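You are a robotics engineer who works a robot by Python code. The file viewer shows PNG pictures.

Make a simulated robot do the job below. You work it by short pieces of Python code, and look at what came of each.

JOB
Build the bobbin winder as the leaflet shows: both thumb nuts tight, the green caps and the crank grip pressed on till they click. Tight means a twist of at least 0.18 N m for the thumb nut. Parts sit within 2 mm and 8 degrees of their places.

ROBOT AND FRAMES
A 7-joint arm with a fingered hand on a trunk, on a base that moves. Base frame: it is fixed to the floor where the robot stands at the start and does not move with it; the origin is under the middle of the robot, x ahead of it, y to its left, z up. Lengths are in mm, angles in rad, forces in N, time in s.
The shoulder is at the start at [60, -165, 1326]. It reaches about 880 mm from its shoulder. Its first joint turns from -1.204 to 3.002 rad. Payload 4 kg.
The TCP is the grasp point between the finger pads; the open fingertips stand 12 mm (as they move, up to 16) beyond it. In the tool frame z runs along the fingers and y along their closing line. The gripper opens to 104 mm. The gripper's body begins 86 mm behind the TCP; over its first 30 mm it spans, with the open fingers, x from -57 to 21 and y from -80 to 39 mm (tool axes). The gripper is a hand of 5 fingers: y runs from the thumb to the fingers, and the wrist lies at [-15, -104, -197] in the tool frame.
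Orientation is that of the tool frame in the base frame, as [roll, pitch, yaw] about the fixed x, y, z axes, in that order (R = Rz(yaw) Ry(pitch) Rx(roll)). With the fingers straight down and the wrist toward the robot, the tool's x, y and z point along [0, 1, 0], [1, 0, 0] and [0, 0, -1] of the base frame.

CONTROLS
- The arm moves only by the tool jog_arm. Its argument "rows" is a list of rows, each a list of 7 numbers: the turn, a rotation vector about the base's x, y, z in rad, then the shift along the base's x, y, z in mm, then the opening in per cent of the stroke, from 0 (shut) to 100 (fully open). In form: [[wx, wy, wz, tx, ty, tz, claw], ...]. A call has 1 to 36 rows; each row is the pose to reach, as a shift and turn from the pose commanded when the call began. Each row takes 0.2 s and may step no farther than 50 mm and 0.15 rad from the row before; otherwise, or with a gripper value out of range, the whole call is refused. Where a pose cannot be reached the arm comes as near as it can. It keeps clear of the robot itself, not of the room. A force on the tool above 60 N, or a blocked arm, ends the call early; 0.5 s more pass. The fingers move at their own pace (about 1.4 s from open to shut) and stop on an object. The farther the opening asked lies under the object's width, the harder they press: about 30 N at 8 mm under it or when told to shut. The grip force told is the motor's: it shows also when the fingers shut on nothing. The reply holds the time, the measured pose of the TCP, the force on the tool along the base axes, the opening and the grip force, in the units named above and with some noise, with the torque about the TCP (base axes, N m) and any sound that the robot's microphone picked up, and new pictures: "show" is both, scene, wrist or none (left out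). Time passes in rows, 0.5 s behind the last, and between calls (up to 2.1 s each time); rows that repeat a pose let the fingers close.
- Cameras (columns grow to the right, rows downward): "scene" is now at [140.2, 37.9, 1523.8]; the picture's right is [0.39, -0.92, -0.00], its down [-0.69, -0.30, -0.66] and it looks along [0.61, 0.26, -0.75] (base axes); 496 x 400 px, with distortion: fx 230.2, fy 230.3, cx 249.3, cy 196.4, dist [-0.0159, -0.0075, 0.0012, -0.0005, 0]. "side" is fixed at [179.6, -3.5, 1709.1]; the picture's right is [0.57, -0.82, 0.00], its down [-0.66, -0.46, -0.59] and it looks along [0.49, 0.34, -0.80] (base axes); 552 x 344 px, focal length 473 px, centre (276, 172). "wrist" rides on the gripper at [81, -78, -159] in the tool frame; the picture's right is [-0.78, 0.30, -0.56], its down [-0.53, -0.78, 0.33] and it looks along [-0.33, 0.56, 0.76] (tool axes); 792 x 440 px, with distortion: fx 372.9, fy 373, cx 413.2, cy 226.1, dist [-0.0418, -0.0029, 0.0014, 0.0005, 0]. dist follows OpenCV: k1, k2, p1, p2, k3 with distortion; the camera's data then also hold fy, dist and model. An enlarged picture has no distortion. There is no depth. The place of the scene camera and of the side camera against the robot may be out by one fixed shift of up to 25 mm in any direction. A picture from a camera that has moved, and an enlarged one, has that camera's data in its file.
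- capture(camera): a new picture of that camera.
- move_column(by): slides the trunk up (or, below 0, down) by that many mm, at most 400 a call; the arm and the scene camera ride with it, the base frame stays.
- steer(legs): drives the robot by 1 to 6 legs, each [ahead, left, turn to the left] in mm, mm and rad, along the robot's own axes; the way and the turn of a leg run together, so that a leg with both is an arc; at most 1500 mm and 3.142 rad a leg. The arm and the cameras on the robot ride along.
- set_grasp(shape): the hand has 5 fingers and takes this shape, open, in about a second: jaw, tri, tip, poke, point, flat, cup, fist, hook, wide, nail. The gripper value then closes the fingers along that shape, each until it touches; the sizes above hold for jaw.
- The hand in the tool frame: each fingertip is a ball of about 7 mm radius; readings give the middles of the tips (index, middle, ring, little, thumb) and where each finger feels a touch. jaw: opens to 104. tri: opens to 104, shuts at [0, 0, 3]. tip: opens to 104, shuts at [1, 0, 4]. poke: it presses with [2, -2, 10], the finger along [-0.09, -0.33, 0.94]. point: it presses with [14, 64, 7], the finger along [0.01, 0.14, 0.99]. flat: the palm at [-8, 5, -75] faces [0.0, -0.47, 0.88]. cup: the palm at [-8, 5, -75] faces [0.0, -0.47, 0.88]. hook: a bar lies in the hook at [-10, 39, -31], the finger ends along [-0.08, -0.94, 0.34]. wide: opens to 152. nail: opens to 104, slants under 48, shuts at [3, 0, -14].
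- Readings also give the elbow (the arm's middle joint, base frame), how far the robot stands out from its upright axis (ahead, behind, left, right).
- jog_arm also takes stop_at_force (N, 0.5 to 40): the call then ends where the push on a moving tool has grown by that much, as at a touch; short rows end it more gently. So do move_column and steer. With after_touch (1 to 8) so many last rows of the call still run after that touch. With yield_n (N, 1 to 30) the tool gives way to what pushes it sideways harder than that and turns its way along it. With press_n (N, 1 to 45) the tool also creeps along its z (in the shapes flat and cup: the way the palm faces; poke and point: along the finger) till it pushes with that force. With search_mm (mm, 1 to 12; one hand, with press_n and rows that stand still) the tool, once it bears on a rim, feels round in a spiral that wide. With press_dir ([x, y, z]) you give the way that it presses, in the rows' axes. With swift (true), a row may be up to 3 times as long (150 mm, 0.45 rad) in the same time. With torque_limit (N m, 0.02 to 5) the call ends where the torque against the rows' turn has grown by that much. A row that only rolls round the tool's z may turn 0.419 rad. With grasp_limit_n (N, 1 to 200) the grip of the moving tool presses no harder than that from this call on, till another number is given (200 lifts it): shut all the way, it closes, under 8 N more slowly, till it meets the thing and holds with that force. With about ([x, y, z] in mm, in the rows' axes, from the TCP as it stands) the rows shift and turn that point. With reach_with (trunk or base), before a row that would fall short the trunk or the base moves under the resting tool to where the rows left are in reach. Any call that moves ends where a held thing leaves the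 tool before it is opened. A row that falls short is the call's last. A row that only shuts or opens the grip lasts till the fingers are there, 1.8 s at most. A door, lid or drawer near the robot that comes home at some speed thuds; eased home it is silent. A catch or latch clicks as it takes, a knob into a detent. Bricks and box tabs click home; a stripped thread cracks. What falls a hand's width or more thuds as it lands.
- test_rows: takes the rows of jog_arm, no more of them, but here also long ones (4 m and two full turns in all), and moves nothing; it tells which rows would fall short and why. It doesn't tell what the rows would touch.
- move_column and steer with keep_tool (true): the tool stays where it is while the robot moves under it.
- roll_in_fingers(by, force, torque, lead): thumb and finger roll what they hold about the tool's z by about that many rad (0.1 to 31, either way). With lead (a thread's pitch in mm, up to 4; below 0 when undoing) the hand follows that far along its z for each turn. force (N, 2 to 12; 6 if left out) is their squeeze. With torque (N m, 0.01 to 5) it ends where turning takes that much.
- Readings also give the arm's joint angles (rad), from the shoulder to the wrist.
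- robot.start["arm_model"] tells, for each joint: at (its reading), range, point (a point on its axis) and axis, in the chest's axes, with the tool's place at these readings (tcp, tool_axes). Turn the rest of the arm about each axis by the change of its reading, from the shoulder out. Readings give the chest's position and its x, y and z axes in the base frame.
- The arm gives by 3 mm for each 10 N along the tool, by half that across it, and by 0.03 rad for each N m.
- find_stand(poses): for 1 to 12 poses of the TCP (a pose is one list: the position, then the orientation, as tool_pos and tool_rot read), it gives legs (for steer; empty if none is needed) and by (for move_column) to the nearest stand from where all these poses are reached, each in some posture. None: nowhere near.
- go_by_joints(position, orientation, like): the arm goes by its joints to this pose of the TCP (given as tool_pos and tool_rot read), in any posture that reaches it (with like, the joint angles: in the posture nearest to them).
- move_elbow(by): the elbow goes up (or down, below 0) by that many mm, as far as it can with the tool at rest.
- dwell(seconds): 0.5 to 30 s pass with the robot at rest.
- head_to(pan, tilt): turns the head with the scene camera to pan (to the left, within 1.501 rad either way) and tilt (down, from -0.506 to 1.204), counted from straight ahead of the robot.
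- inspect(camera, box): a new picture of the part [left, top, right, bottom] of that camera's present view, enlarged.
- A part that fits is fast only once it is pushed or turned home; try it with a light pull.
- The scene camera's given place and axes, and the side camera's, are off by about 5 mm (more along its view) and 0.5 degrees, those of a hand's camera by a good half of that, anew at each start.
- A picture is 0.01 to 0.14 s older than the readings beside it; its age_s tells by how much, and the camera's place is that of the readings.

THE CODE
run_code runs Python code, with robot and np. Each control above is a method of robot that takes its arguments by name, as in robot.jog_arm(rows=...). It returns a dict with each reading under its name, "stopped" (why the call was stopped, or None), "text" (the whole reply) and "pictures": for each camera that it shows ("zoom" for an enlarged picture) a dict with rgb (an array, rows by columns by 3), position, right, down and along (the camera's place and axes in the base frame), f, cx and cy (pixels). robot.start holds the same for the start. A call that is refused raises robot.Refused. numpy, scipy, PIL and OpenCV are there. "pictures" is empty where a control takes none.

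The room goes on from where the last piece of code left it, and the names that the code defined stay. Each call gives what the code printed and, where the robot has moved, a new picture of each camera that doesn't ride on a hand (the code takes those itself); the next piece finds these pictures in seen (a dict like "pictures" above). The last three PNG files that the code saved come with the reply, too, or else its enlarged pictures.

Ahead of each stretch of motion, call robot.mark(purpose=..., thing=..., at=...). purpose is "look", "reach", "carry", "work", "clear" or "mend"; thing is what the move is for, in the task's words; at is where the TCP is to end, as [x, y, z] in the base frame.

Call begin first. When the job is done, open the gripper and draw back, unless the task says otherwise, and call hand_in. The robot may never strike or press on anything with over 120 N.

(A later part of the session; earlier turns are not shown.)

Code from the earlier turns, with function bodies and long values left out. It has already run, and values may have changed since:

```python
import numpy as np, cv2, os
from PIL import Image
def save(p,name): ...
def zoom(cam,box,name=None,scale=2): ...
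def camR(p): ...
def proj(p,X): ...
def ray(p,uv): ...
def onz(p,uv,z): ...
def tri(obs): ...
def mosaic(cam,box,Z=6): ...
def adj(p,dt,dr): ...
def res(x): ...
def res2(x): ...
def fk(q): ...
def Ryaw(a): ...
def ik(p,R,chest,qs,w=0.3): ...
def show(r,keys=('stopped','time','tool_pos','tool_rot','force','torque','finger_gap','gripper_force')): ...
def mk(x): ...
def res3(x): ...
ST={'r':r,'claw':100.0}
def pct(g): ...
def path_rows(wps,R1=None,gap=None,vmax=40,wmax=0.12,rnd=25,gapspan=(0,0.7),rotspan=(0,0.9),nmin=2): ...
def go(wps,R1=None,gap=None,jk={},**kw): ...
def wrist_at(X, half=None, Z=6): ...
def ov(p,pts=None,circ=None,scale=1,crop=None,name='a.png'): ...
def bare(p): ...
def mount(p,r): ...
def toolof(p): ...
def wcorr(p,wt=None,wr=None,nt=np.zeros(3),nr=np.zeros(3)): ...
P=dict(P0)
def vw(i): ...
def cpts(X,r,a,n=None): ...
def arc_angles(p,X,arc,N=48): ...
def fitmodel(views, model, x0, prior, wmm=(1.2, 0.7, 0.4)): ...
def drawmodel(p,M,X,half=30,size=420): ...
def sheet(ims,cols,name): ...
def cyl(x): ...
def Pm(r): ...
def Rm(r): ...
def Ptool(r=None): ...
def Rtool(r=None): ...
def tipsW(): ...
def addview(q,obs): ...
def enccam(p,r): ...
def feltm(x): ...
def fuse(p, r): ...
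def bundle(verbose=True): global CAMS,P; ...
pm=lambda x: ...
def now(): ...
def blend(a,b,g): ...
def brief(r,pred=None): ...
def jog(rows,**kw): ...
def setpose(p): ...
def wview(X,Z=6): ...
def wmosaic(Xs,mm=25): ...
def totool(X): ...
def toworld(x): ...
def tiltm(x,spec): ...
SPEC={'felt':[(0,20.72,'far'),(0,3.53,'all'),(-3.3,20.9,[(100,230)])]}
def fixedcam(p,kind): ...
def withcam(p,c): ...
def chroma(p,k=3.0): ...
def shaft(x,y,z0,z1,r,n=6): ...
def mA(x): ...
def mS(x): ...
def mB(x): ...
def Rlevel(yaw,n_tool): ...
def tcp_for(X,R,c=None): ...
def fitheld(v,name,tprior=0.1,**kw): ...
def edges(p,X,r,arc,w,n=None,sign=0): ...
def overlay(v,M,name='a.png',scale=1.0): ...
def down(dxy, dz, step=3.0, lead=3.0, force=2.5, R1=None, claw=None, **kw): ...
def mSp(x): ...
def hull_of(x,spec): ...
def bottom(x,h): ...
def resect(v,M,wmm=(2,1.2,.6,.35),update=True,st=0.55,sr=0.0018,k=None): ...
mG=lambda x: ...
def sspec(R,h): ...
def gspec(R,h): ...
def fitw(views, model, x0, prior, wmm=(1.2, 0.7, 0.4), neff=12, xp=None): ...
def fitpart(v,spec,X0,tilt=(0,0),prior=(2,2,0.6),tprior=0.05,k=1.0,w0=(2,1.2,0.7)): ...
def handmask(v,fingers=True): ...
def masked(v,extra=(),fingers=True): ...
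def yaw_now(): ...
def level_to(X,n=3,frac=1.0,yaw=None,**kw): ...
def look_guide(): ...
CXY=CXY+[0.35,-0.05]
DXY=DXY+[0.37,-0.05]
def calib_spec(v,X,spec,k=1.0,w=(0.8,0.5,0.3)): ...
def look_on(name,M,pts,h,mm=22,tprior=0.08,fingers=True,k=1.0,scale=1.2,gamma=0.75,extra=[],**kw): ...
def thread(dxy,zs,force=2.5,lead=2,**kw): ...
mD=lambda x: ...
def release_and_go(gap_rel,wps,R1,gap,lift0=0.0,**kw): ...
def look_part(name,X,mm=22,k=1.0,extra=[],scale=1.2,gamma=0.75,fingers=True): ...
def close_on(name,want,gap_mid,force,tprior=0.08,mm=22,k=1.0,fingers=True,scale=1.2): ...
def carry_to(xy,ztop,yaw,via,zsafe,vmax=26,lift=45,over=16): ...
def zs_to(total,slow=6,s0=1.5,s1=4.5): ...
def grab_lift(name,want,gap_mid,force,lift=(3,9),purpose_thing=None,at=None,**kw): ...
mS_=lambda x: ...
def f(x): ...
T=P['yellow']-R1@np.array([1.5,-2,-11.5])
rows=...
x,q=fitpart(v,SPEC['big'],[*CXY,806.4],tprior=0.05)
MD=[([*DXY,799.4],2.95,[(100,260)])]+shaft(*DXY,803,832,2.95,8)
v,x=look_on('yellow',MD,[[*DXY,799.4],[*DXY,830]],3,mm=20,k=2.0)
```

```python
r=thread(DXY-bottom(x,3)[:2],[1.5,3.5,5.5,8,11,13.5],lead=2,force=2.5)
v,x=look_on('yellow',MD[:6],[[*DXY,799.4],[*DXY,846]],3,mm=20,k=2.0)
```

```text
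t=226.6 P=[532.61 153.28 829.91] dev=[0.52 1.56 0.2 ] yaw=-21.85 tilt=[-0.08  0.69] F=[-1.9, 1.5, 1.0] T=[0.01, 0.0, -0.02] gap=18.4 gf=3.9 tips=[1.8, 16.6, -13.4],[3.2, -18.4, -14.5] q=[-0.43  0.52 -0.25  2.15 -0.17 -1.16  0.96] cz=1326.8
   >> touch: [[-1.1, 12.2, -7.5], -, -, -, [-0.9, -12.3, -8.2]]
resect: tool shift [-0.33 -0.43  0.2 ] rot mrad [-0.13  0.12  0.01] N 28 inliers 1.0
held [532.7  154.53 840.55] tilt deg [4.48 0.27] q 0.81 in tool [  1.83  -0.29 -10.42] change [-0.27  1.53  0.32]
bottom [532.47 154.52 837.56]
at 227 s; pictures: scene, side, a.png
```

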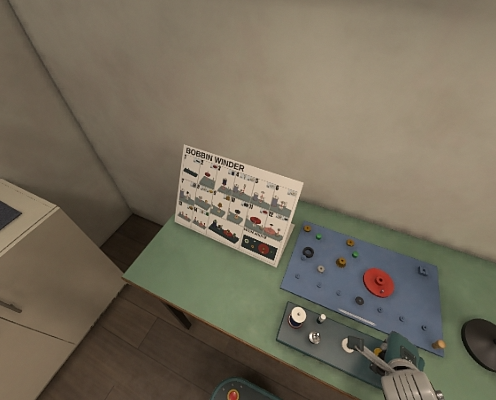

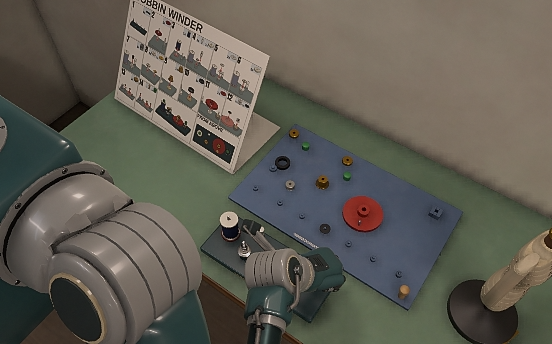

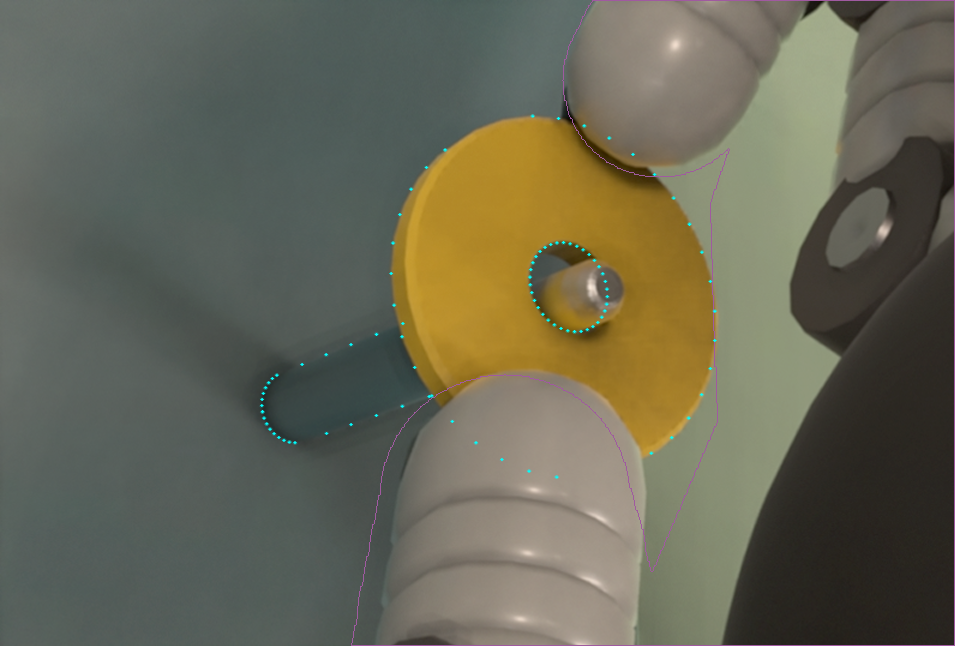

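```python
r=thread([-1.25,0.55],[0.3]+[0.3+z for z in zs_to(36.4,slow=6)],lead=1,force=3)
v,x=look_on('yellow',[],[[*DXY,846]],3,mm=20,k=2.0,extra=shaft(*DXY,810,835,2.95,6)+[([*DXY,845.7],1.6,'all')])
```

```text
t=228.2 P=[531.36 154.92 826.37] dev=[ 0.34  1.51 32.96] yaw=-21.79 tilt=[-0.08  0.71] F=[0.0, 0.9, -0.3] T=[-0.03, 0.0, 0.0] gap=18.5 gf=3.8 tips=[2.6, 16.2, -13.1],[3.1, -17.6, -16.3] q=[-0.44  0.52 -0.25  2.14 -0.17 -1.15  0.96] cz=1326.8
   >> touch: [[-0.7, 12.1, -8.1], -, -, -, [2.6, -12.0, -11.4]]
   >> stopped in row 6: the force on the tool changed by as much as was asked; the commanded pose now lies on the row's line, as far along as the tool got
held [531.63 155.5  837.18] tilt deg [11.95  0.8 ] q 0.88 in tool [  0.76  -0.03 -10.8 ] change [-1.07  0.26 -0.38]
bottom [531.02 155.46 834.25]
at 228 s; pictures: scene, side, a.png
```

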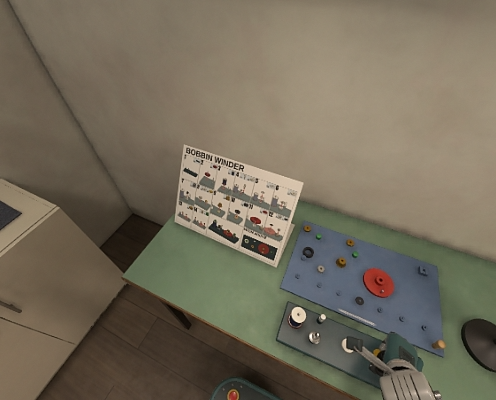

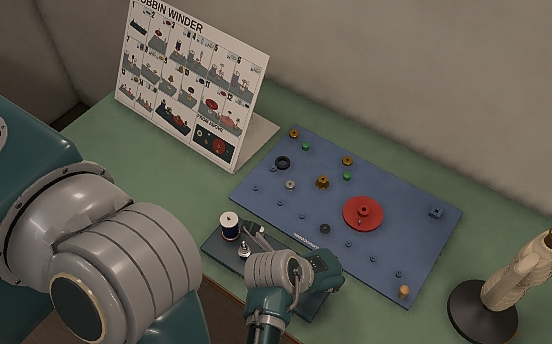

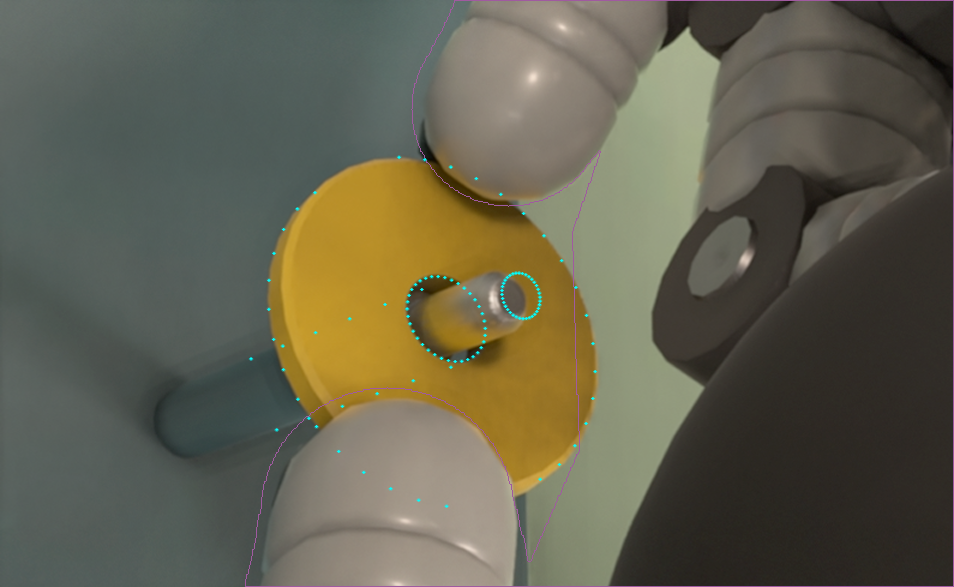

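```python
MD2=MD[:5]+[([*DXY,845.7],1.35,'all')]
v,x=look_on('yellow',MD2,[[*DXY,799.4],[*DXY,846]],3,mm=16,k=2.0,scale=1.4)
v2=dict(v); v2['mask']=None
xx,q=fitmodel([v2],lambda x:[([x[0],x[1],845.7],x[2],'all')],[*DXY,1.4],[.6,.6,.3],wmm=(.6,.4,.25)); print(xx,q)
```

```text
resect: tool shift [ 0.29 -0.94  0.63] rot mrad [-0.29  0.02 -0.  ] N 29 inliers 1.0
held [531.86 154.68 838.  ] tilt deg [12.28  0.8 ] q 0.84 in tool [  0.86  -0.14 -10.99] change [ 0.09 -0.1  -0.19]
bottom [531.23 154.64 835.07]
[531.58 154.74   1.5 ] 0.7083333333333334
at 228 s; pictures: a.png
```

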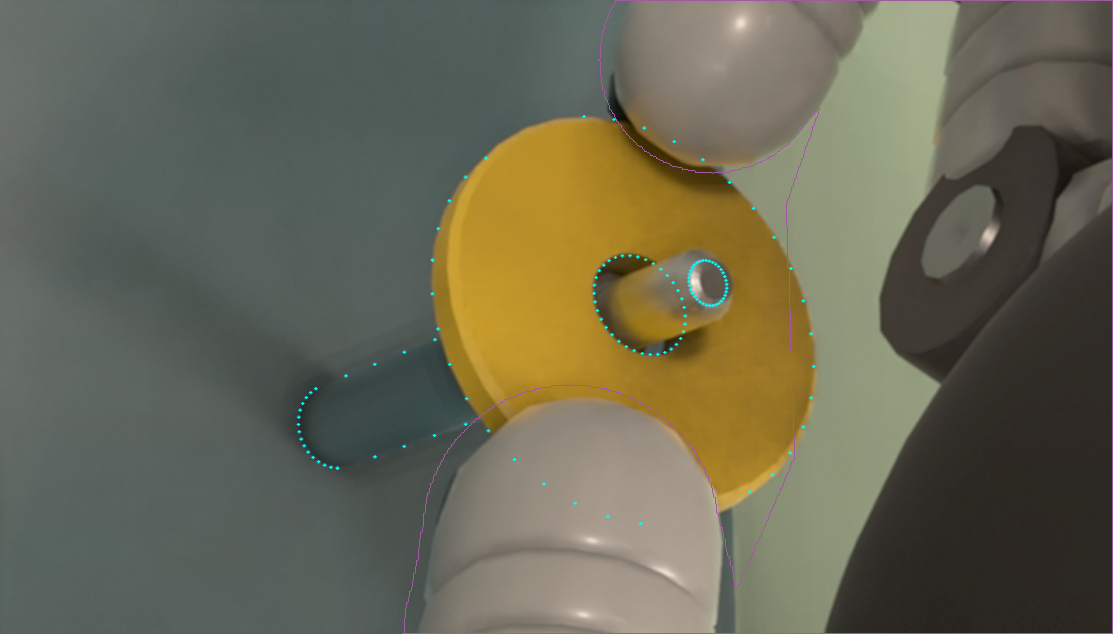

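```python
r=level_to([*DXY,839.2],n=3,frac=0.95)
v,x=look_on('yellow',MD2,[[*DXY,799.4],[*DXY,846]],3,mm=16,k=2.0,scale=1.4)
```

```text
t=229.2 P=[533.82 154.39 827.82] dev=[ 0.72  0.01 -1.11] yaw=-22.30 tilt=[11.41  1.42] F=[-0.4, 0.2, -0.5] T=[0.0, -0.01, -0.04] gap=17.9 gf=4.2 tips=[2.6, 16.2, -13.1],[3.1, -18.2, -14.6] q=[-0.56  0.46 -0.2   2.12 -0.4  -0.87  1.1 ] cz=1326.8
   >> touch: [[0.0, 11.7, -7.2], -, -, -, [2.5, -11.7, -10.7]]
resect: tool shift [-0.06 -0.4   0.22] rot mrad [-0.19  0.14  0.01] N 27 inliers 1.0
held [531.57 154.69 838.96] tilt deg [-0.03 -1.22] q 0.86 in tool [  0.92  -0.35 -11.12] change [ 0.06 -0.21 -0.13]
bottom [531.57 154.76 835.96]
at 229 s; pictures: scene, side, a.png
```

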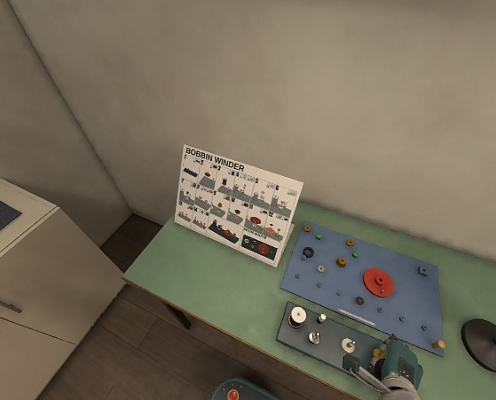

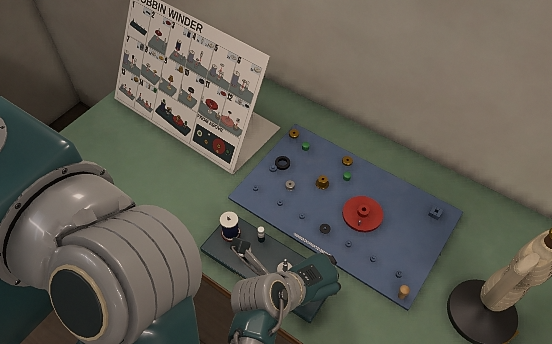

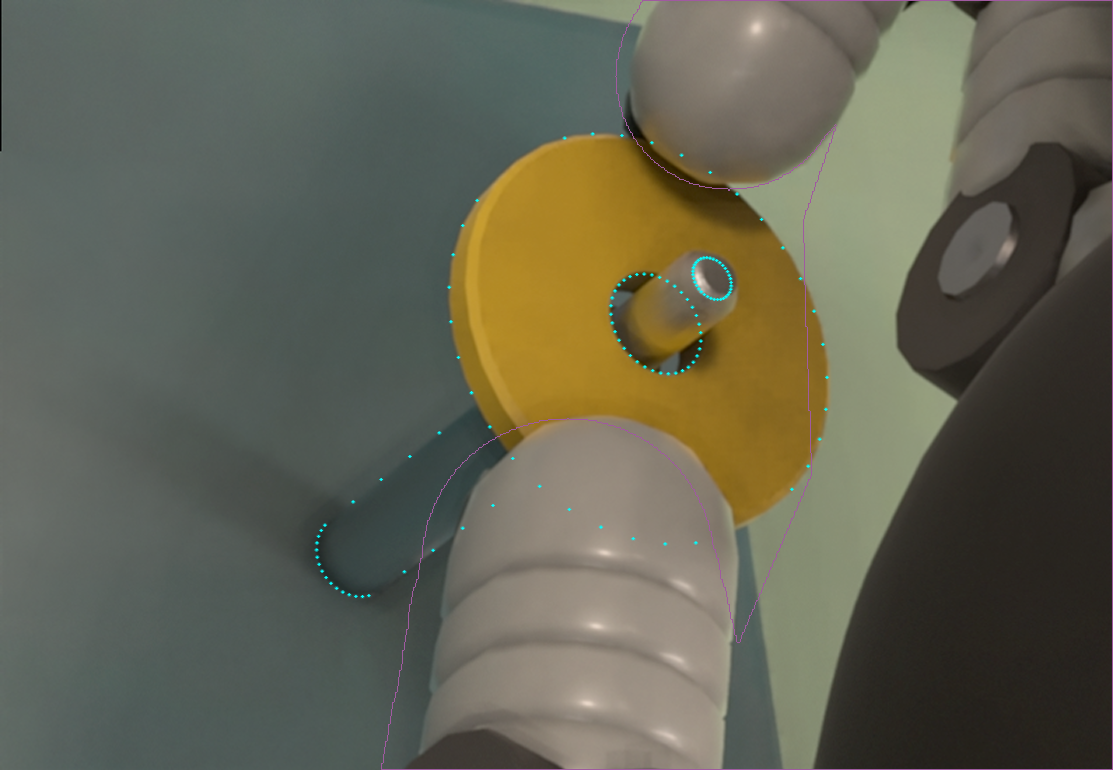

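```python
r=thread([-0.05,0.15],zs_to(35.0,slow=4.5),lead=1,force=3)
v,x=look_on('yellow',[],[[*DXY,846]],3,mm=20,k=2.0,extra=shaft(*DXY,810,835,2.95,6)+[([*DXY,845.7],1.5,'all')])
```

```text
t=231.7 P=[533.5  154.59 793.98] dev=[-0.42  0.91  1.87] yaw=-22.25 tilt=[11.41  1.43] F=[1.0, 0.8, 2.4] T=[-0.02, 0.06, -0.02] gap=17.1 gf=3.9 tips=[2.6, 16.2, -13.1],[1.9, -18.6, -15.1] q=[-0.55  0.41 -0.21  2.01 -0.45 -0.78  1.12] cz=1326.9
   >> touch: [[-1.5, 12.1, -7.5], -, -, -, [0.9, -15.4, -9.2]]
held [530.91 155.81 805.  ] tilt deg [-1.45  0.04] q 0.79 in tool [  1.27  -0.88 -11.28] change [ 0.35 -0.54 -0.16]
bottom [530.99 155.81 802.  ]
at 232 s; pictures: scene, side, a.png
```

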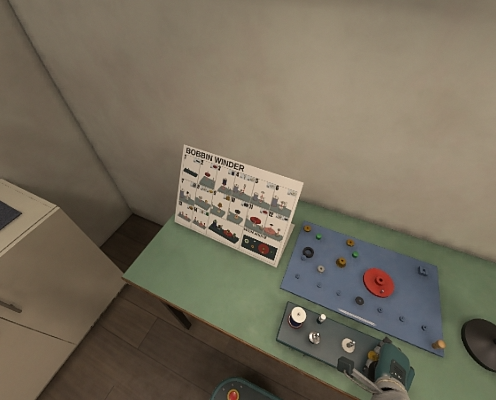

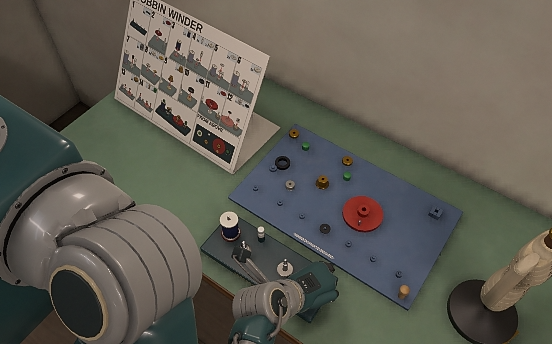

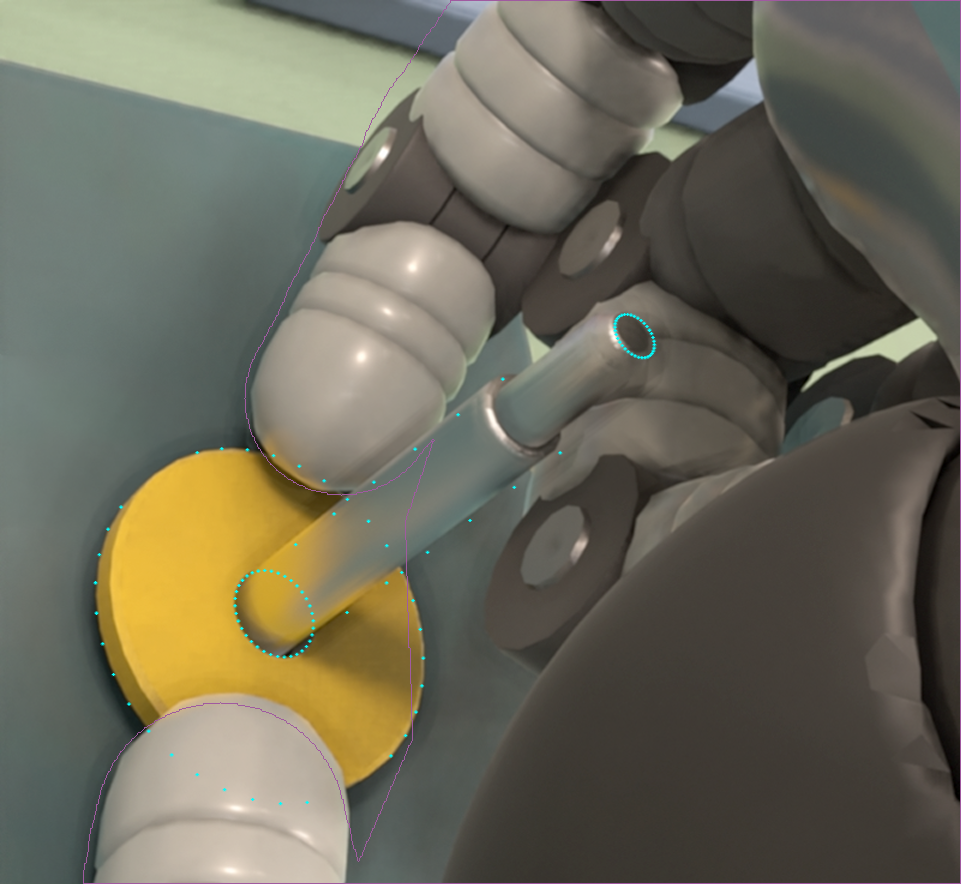

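```python
robot.mark(purpose='clear',thing='yellow washer',at=[534,156,866])
r=jog([[0,0,0,0,0,0.3,pct(34)],[0,0,0,0.3,0.8,1.5,pct(34)]])
v=masked(wmosaic([[*DXY,802.4]],22)); x,q=fitpart(v,SPEC['yellow'],[*DXY,802.4],tprior=0.05,k=2.0); print('yellow',x[:3],np.degrees(x[3:]),q); overlay(v,tiltm(x,SPEC['yellow']),'b.png',0.8)
p=Ptool(); R1=Ryaw(0); H=P['hub']
robot.mark(purpose='reach',thing='brass hub',at=[float(H[0]-1),float(H[1]),808.0])
r=go([p+[0.3,0.8,72],[640,205,880],[H[0]-1,H[1]+0.5,850]],R1,vmax=36,rnd=22,rotspan=(0.22,0.9))
r=robot.set_grasp(shape='tri'); ST['claw']=100.; brief(r,ST['pose'])
v=wmosaic([H+[0,0,-8]],28); Image.fromarray(v['rgb']).save('a.png'); print(v['rgb'].shape)
```

```text
t=233.4 P=[534.04 154.81 795.88] dev=[ 0.48 -1.15  0.81] yaw=-22.30 tilt=[11.32  1.4 ] F=[1.3, -1.8, 4.9] T=[0.03, 0.14, 0.05] gap=38.9 gf=0.1 tips=[2.7, 24.8, -13.8],[1.7, -27.2, -15.1] q=[-0.55  0.43 -0.22  2.02 -0.44 -0.8   1.13] cz=1327.0
   >> touch: [-, -, -, -, [-2.2, -29.7, -7.9]]
yellow [531.11 156.05 802.12] [ 0.32 -0.28] 0.8072289156626506
t=236.5 P=[766.41 273.23 849.2 ] dev=[ 0.62  1.77 -1.6 ] yaw=-0.15 tilt=[0.01 0.03] F=[0.4, 0.1, -0.1] T=[0.0, 0.01, 0.01] gap=36.3 gf=0.0 tips=[2.7, 24.8, -13.8],[1.1, -25.2, -14.9] q=[ 0.35  0.3  -0.53  1.54  0.1  -1.13  0.56] cz=1327.2
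t=237.4 P=[766.39 273.62 848.76] dev=[-0.02  0.77 -0.88] yaw=-0.23 tilt=[0.04 0.05] F=[-0.3, -0.2, -0.1] T=[0.0, 0.01, 0.02] gap=93.5 gf=0.0 tips=[6.3, 56.5, 3.0],[1.1, -58.2, 2.1] q=[ 0.35  0.31 -0.53  1.54  0.1  -1.13  0.57] cz=1327.2
(522, 798, 3)
at 238 s; pictures: scene, side, b.png, a.png
```

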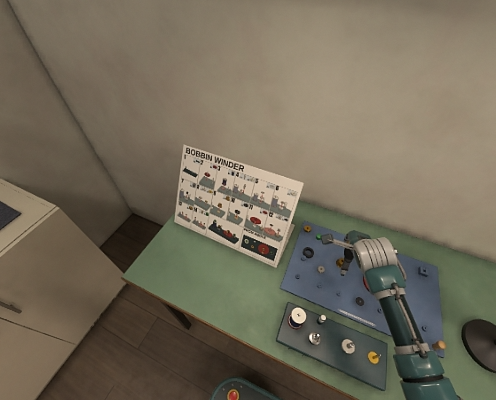

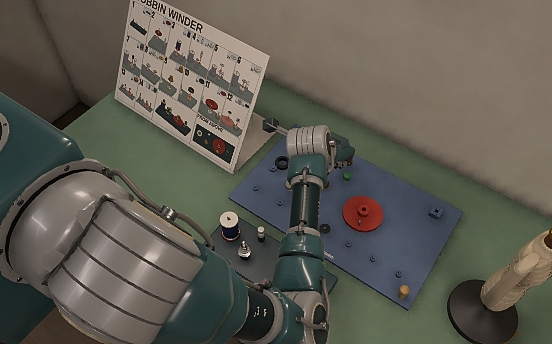

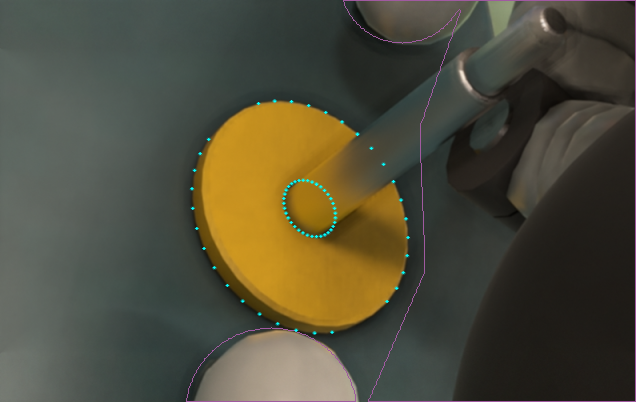

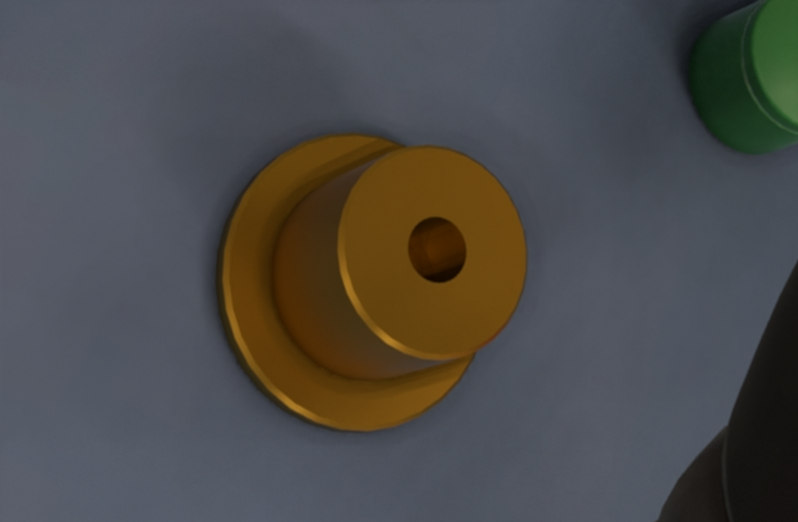

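```python
v=masked(v); vc=chroma(v,2.0)
def hm(x): return [(np.r_[x[:3]],x[3],'all'),(np.r_[x[:3]]+[0,0,-0.5],x[4],[(-60,70)]),(np.r_[x[:3]]+[0,0,x[5]],x[6],[(110,250)]),(np.r_[x[:3]]+[0,0,x[7]],x[6],[(50,80),(275,300)]),(np.r_[x[:3]]+[0,0,x[8]],x[4],[(110,250)])]
xx,q=fitmodel([vc],hm,[*P['hub'],3.33,11,-19.5,16,-17.5,-17],[2,2,.2,.2,.2,.3,.3,1,1],wmm=(2,1.2,.7,.4)); print(xx,q); overlay(v,hm(xx),'a.png',1.4)
W1=wmosaic([P['tyre'],P['bobbin'],P['cap1'],P['nut1']],25); W2=wmosaic([P['cap2'],P['nut2']],20)
Image.fromarray(W1['rgb']).save('b.png'); Image.fromarray(W2['rgb']).save('c.png'); print(W1['rgb'].shape,W2['rgb'].shape)
```

```text
[767.06 272.54 810.58   3.33  10.83 -19.88  15.74 -17.14 -17.1 ] 0.9107142857142857
(2033, 1097, 3) (658, 794, 3)
at 238 s; pictures: a.png, c.png
```

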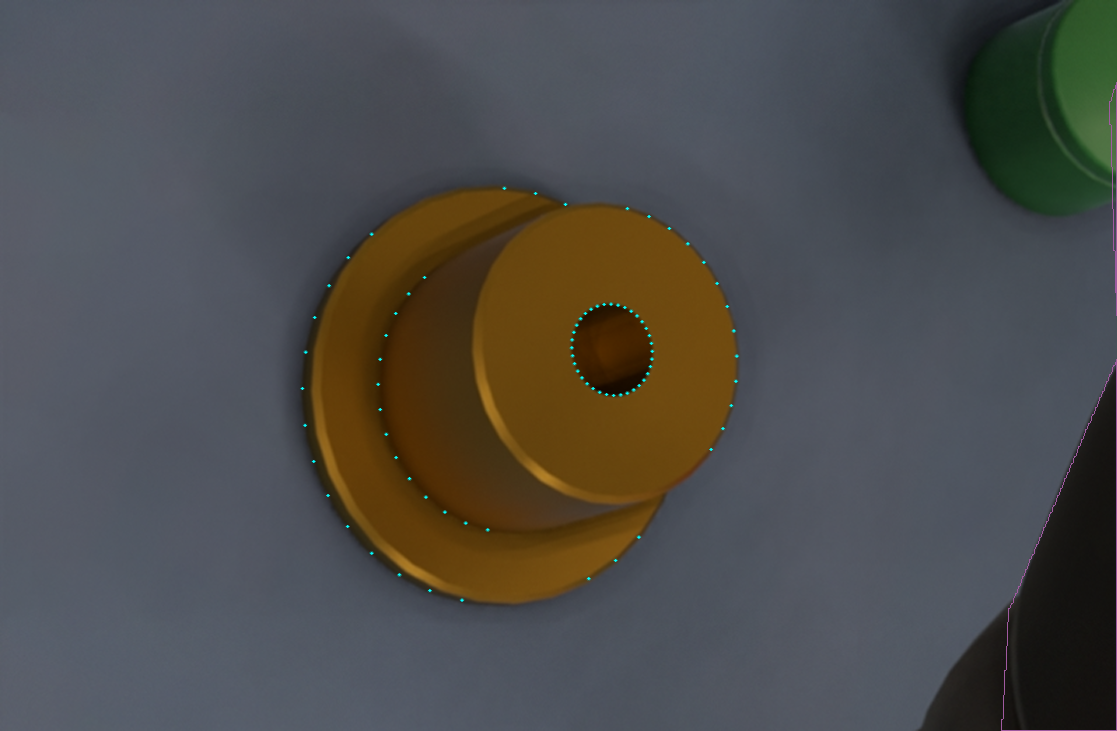

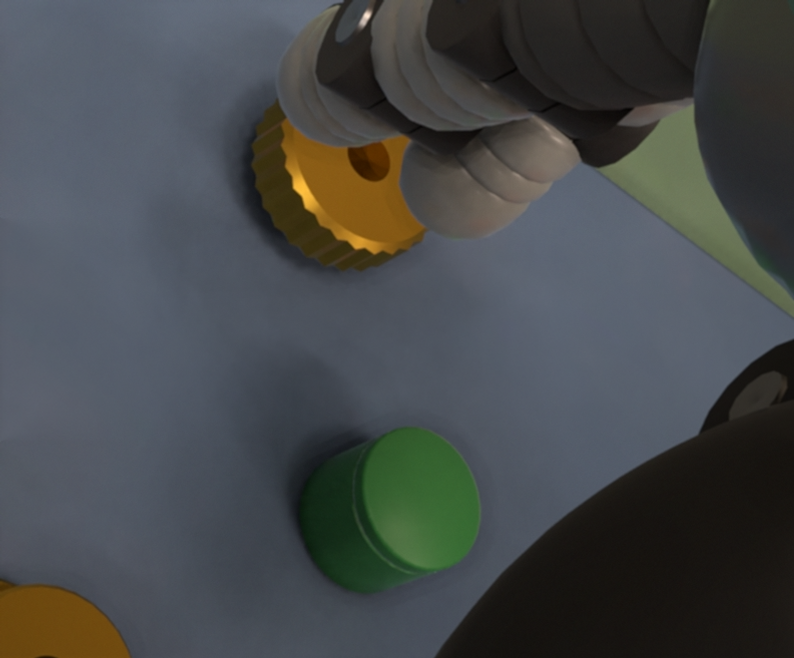

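```python
Image.fromarray(W1['rgb']).resize((548,1016),Image.LANCZOS).save('b.png')
SPEC['hub']=[(0,3.33,'all'),(-0.5,10.85,[(-60,70)]),(-19.85,15.76,[(110,250)]),(-17.1,15.76,[(50,80),(275,300)])]
H=np.array([767.06,272.4,810.6]); T=H-Ryaw(0)@np.array([-0.5,1,-2.6])
r=go([T],Ryaw(0),gap=34,vmax=8,gapspan=(0,0.6),nmin=7)
v,x=look_part('hub',H,mm=30,k=2.0,gamma=0.7,scale=1.1); print(ST['r']['fingertips'])
```

```text
t=239.9 P=[766.1  272.62 807.81] dev=[ 0.08 -0.55 -0.38] yaw=0.12 tilt=[ 0.06 -0.2 ] F=[0.4, -0.6, -0.9] T=[0.01, 0.0, 0.0] gap=35.1 gf=0.1 tips=[8.1, 23.1, 3.8],[0.0, -23.8, 3.1] q=[ 0.33  0.28 -0.55  1.43  0.07 -1.01  0.57] cz=1327.2
part [766.53 272.71 810.45] 0.95 in tool [ 0.08  0.43 -2.64] tips mid [ 4.05 -0.35  3.45]
[[8.1, 23.1, 3.8], [-8.9, 24.6, 2.5], [-25.5, -7.5, -56.1], [-35.7, -7.4, -62.2], [0.0, -23.8, 3.1]]
at 240 s; pictures: scene, side, b.png, a.png
```

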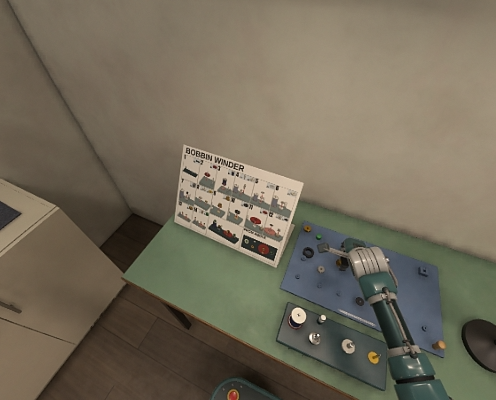

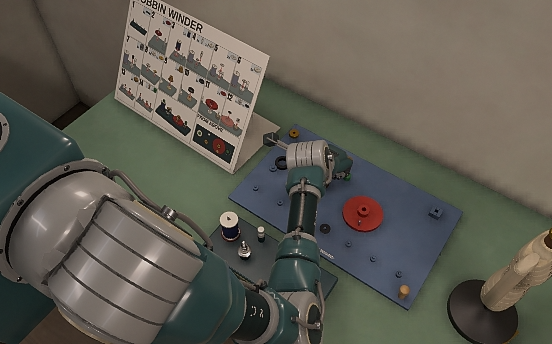

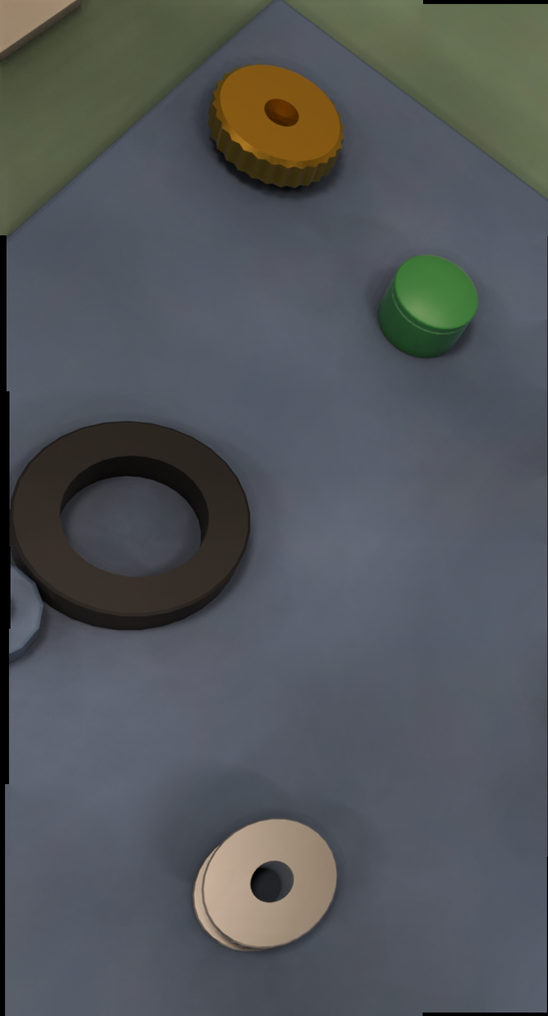

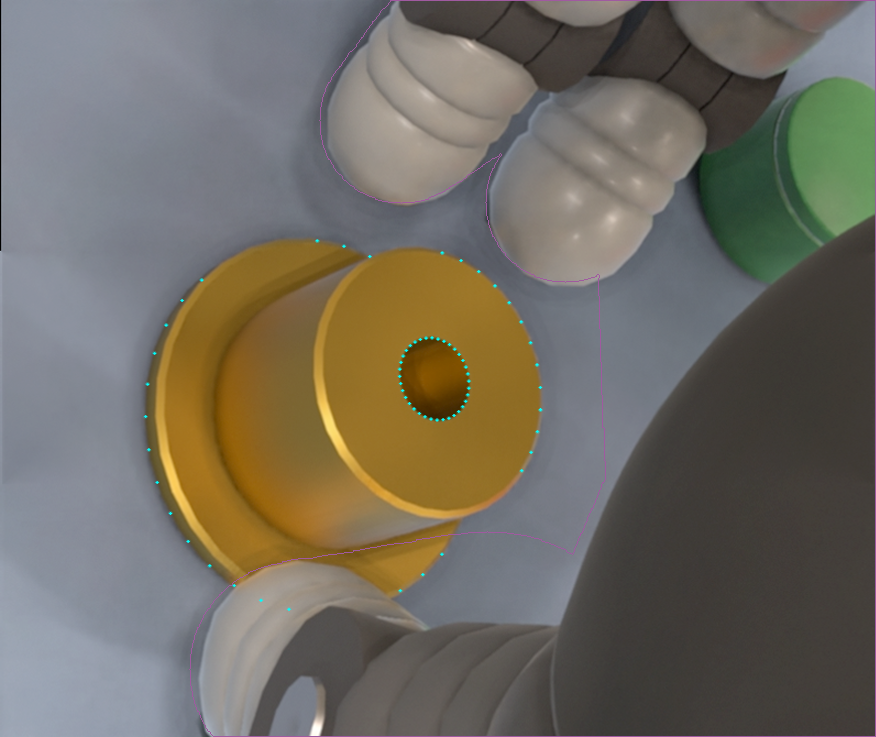

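```python
SPEC['hub']=calib_spec(v,x[:3],SPEC['hub'],k=2.0)
out=grab_lift('hub',[-0.3,1.0,-2.8],24,8,purpose_thing='brass hub onto spindle D',at=[530.5,155,819.8],k=2.0,mm=30)
```

```text
0 3.33 -> 3.34 1.0
    -0.5 10.85 -> 10.79 0.89
    -19.85 15.76 -> 15.77 0.87
    -17.1 15.76 -> 15.71 1.0
t=241.4 P=[765.34 272.66 807.12] dev=[-0.38 -0.68 -1.06] yaw=0.14 tilt=[ 0.09 -0.28] F=[-0.7, -0.2, -1.0] T=[0.01, -0.02, -0.01] gap=15.7 gf=6.3 tips=[9.0, 12.3, 4.4],[-0.3, -15.7, 2.9] q=[ 0.33  0.29 -0.55  1.43  0.07 -1.01  0.57] cz=1327.1
   >> touch: [[5.4, 8.2, 4.0], [-7.6, 9.6, 3.8], -, -, [0.1, -10.2, 3.4]]
held [765.87 271.77 810.2 ] tilt deg [0.07 0.49] q 0.98 in tool [-0.91  0.53 -3.08] change [-0.94 -0.66  0.25]
t=242.4 P=[765.76 272.29 815.96] dev=[ 0.84 -0.75 -0.31] yaw=0.15 tilt=[ 0.09 -0.34] F=[0.2, 0.7, -1.1] T=[-0.01, 0.0, 0.0] gap=15.5 gf=6.0 tips=[9.4, 14.5, 4.1],[-0.3, -15.7, 2.9] q=[ 0.33  0.29 -0.55  1.46  0.07 -1.04  0.56] cz=1327.2
   >> touch: [[6.0, 10.3, 3.4], [-7.3, 9.7, 4.1], -, -, [-0.6, -10.6, 3.7]]
held [766.86 271.29 818.97] tilt deg [1.45 0.25] q 0.97 in tool [-1.03  1.1  -2.99] change [-0.11  0.57  0.08]
bottom [766.76 271.27 814.97]
at 242 s; pictures: scene, side, a.png
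```

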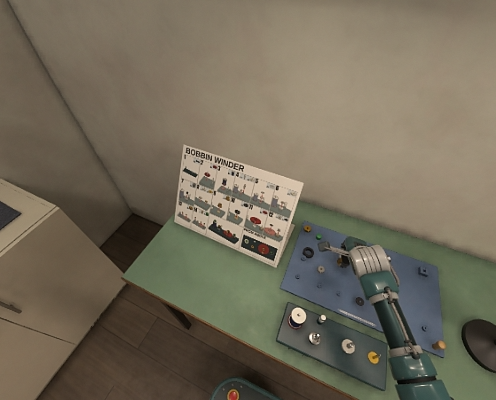

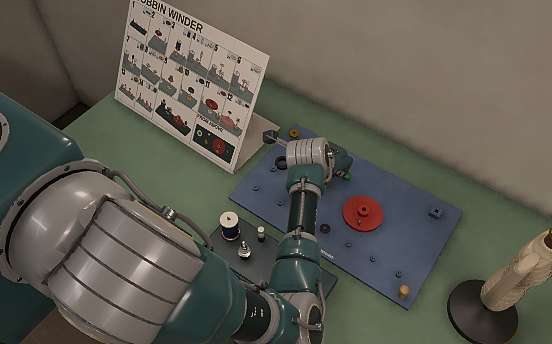

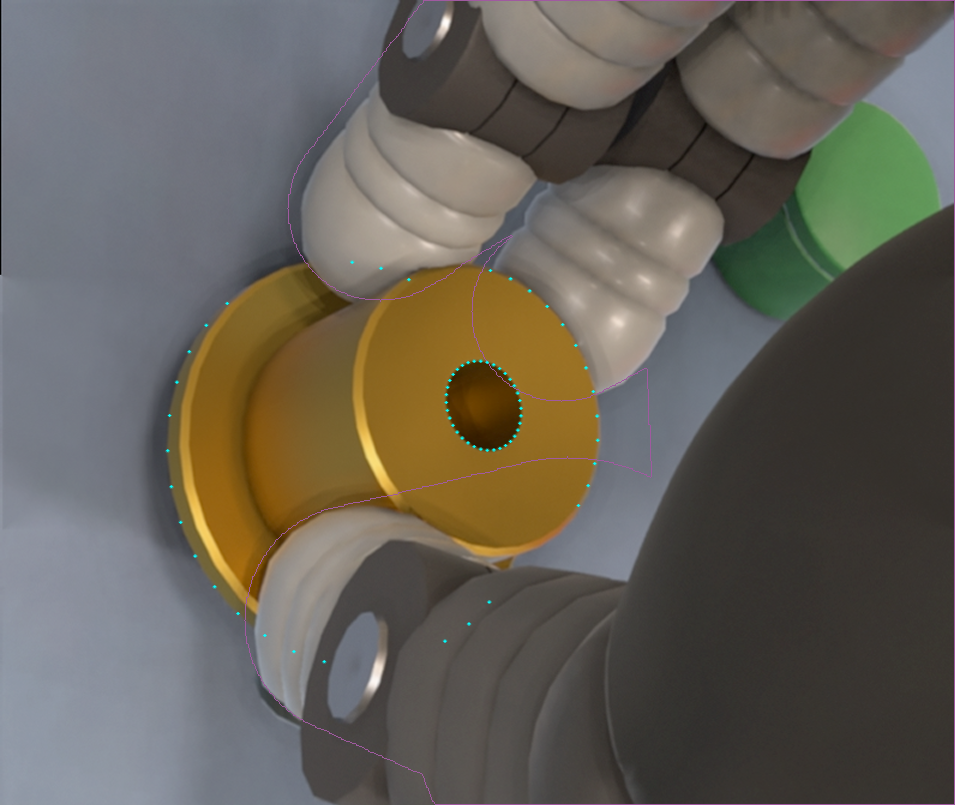

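```python
r=carry_to(DXY,870.8,-5,[640,205],888,vmax=30,lift=45,over=14)
MDy=shaft(*DXY,805,824,2.95,6)+[([*DXY,799.7],12.97,[(105,255)]),([*DXY,802.1],12.96,[(40,85),(275,320)]),([*DXY,802.4],3.15,[(110,250)])]
MCt=[([*CXY,847.6],2.2,'all')]+shaft(*CXY,810,828,4.95,4)
v,x=look_on('hub',MDy+MCt,[[*DXY,799.4],[*CXY,847],[*CXY,810]],20,mm=24,k=2.0,fingers=False,scale=0.8)
```

```text
t=245.9 P=[530.61 156.38 868.03] dev=[0.15 0.64 0.51] yaw=-4.94 tilt=[ 1.51 -0.05] F=[-0.1, 0.6, -1.0] T=[-0.03, 0.01, 0.04] gap=16.2 gf=8.0 tips=[8.9, 13.5, 3.8],[-0.8, -15.5, 3.4] q=[-0.48  0.71 -0.22  2.26  0.02 -1.04  0.79] cz=1326.4
   >> touch: [[6.2, 8.7, 3.8], [-6.6, 9.8, 2.8], -, -, [0.5, -9.7, 2.8]]
resect: tool shift [-0.56 -0.12 -0.07] rot mrad [ 0.07  0.32 -0.05] N 112 inliers 0.63
held [530.92 154.83 871.14] tilt deg [-0.36  0.45] q 0.99 in tool [-1.34  1.07 -3.16] change [-0.32 -0.04 -0.16]
bottom [531.04 154.67 851.14]
at 246 s; pictures: scene, side, a.png
```

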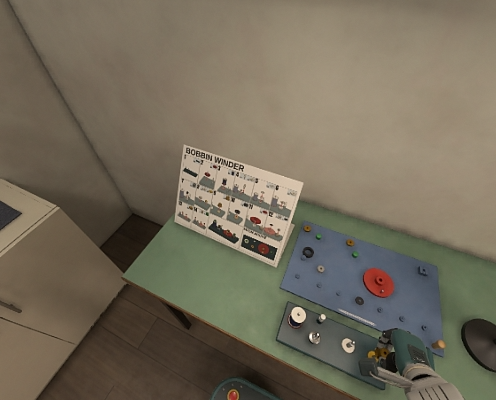

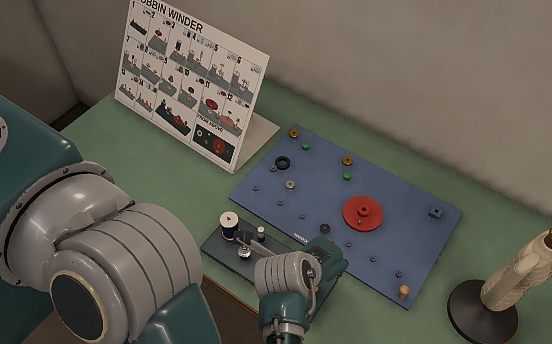

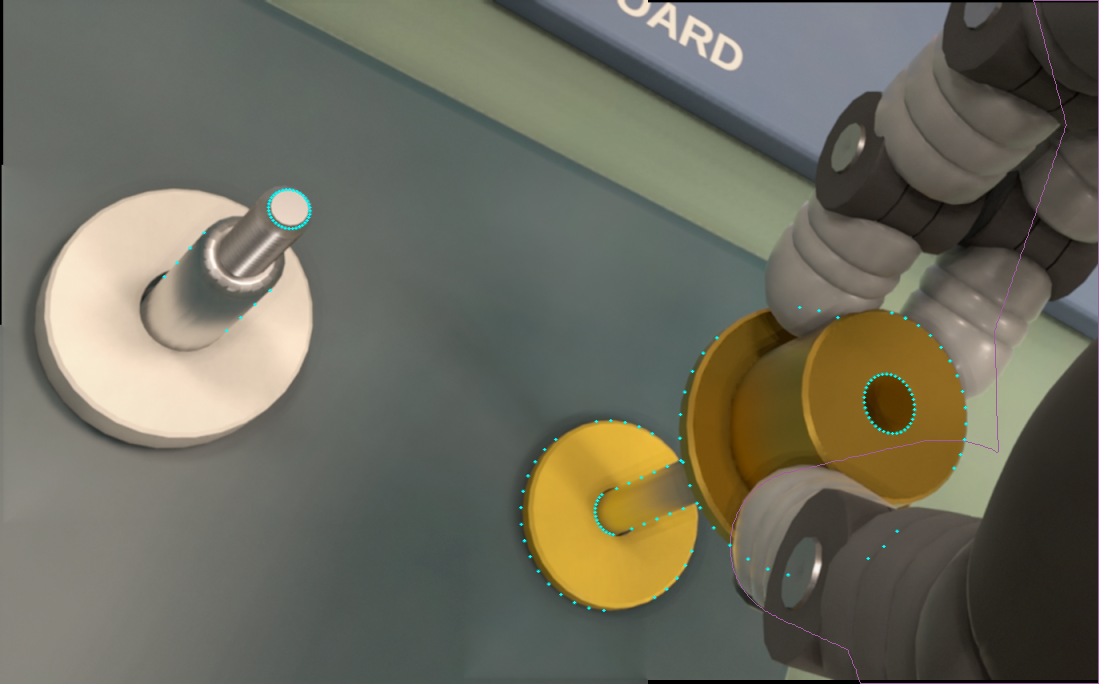

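```python
d=DXY-bottom(x,20)[:2]
zs=[1.5,4,6.5,9.5,12.5,14.5,16,17.5,19.5,23,27.5,32,36.5,41,44.5,47,48.6]
r=thread(d,zs,lead=2,force=4)
MCt=[([*CXY,847.6],1.9,'all')]+shaft(*CXY,810,828,4.95,4)
v,x=look_on('hub',MCt,[[*DXY,799.4],[*DXY,846],[*CXY,847],[*CXY,810]],20,mm=24,k=2.0,fingers=False,scale=0.7,extra=[([*DXY,845.7],1.4,'all')])
```

```text
t=248.5 P=[531.11 156.8  851.62] dev=[ 0.63  0.27 32.26] yaw=-4.95 tilt=[1.61 0.07] F=[0.1, -0.3, 1.0] T=[0.02, -0.01, 0.02] gap=16.2 gf=8.0 tips=[7.4, 13.0, 4.2],[-1.5, -16.1, 3.2] q=[-0.48  0.69 -0.24  2.21 -0.   -1.    0.79] cz=1326.3
   >> touch: [[4.0, 8.4, 3.7], [-7.4, 9.8, 3.5], -, -, [-0.7, -10.5, 3.4]]
   >> stopped in row 11: the force on the tool changed by as much as was asked; the commanded pose now lies on the row's line, as far along as the tool got
resect: tool shift [-1.11 -0.57 -0.67] rot mrad [-0.6   0.16  0.74] N 55 inliers 0.64
held [530.6  153.74 854.61] tilt deg [-0.66 -0.81] q 0.96 in tool [-2.42  0.9  -3.65] change [-1.07 -0.17 -0.49]
bottom [530.83 154.02 834.61]
at 249 s; pictures: scene, side, a.png
```

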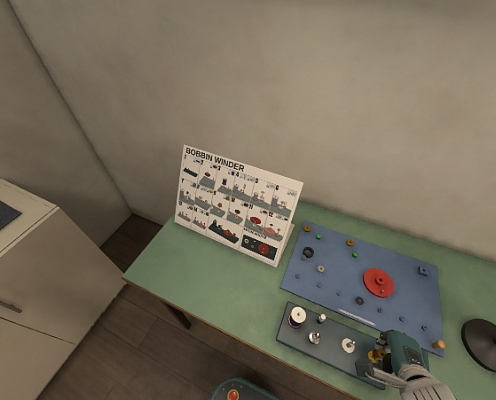

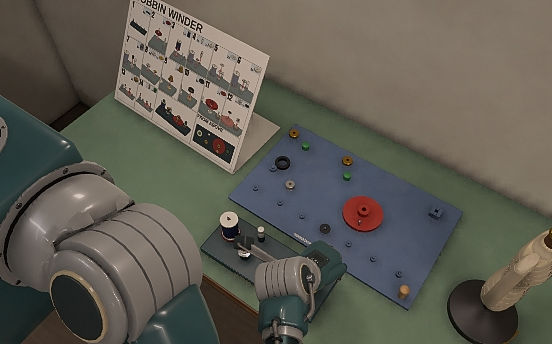

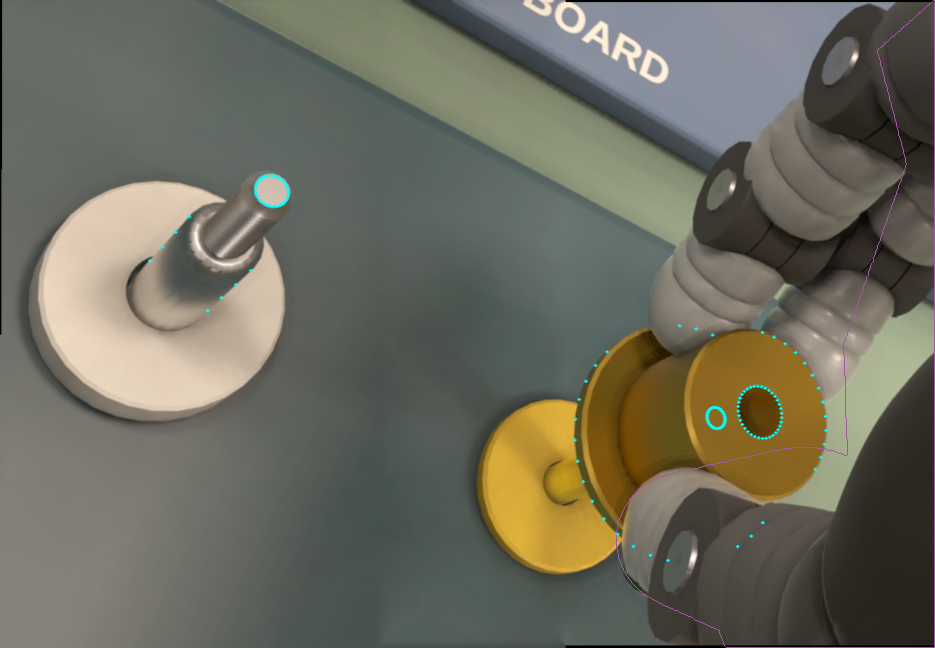

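```python
v,x=look_on('hub',MCt+MDy,[[*DXY,799.4],[*DXY,846],[*CXY,847],[*CXY,810]],20,mm=24,k=2.0,fingers=False,scale=0.8)
```

```text
resect: tool shift [ 0.14 -0.02 -0.2 ] rot mrad [-0.11 -0.45  0.59] N 103 inliers 0.67
held [530.67 153.79 854.52] tilt deg [-0.64 -0.71] q 0.96 in tool [-2.36  0.84 -3.76] change [ 0.06 -0.06 -0.11]
bottom [530.9  154.04 834.53]
at 249 s; pictures: a.png
```

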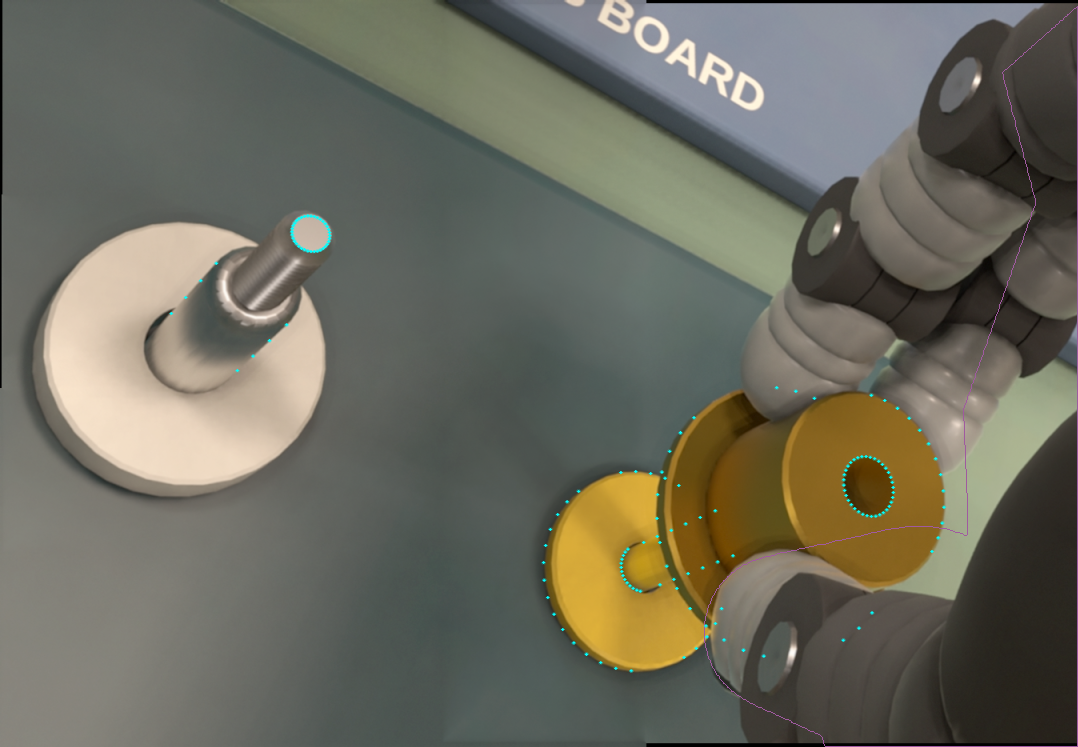

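```python
r=thread([0.65,1.0],[-0.7]+[-0.7+z for z in zs_to(32.9,slow=4.5)],lead=1,force=4)
v,x=look_on('hub',MCt,[[*DXY,799.4],[*DXY,846],[*CXY,847],[*CXY,810]],20,mm=24,k=2.0,fingers=False,scale=0.7,extra=[([*DXY,845.7],1.4,'all')])
```

```text
t=251.3 P=[530.8  157.07 818.41] dev=[ 0.01 -0.29 -0.28] yaw=-4.86 tilt=[1.63 0.05] F=[0.3, 0.2, 0.8] T=[0.03, -0.04, -0.01] gap=15.8 gf=8.0 tips=[7.4, 13.0, 4.2],[0.0, -14.6, 2.1] q=[-0.47  0.64 -0.26  2.11 -0.05 -0.91  0.79] cz=1326.4
   >> touch: [[4.1, 9.1, 3.8], [-7.6, 10.3, 2.3], -, -, [-1.0, -10.3, 2.5]]
resect: tool shift [-0.14  0.02 -0.38] rot mrad [-0.29  0.08  0.09] N 56 inliers 0.62
held [531.23 154.86 821.91] tilt deg [0.43 0.24] q 0.85 in tool [-2.15  0.87 -3.86] change [ 0.21  0.03 -0.1 ]
bottom [531.08 154.78 801.91]
at 251 s; pictures: scene, side, a.png
```

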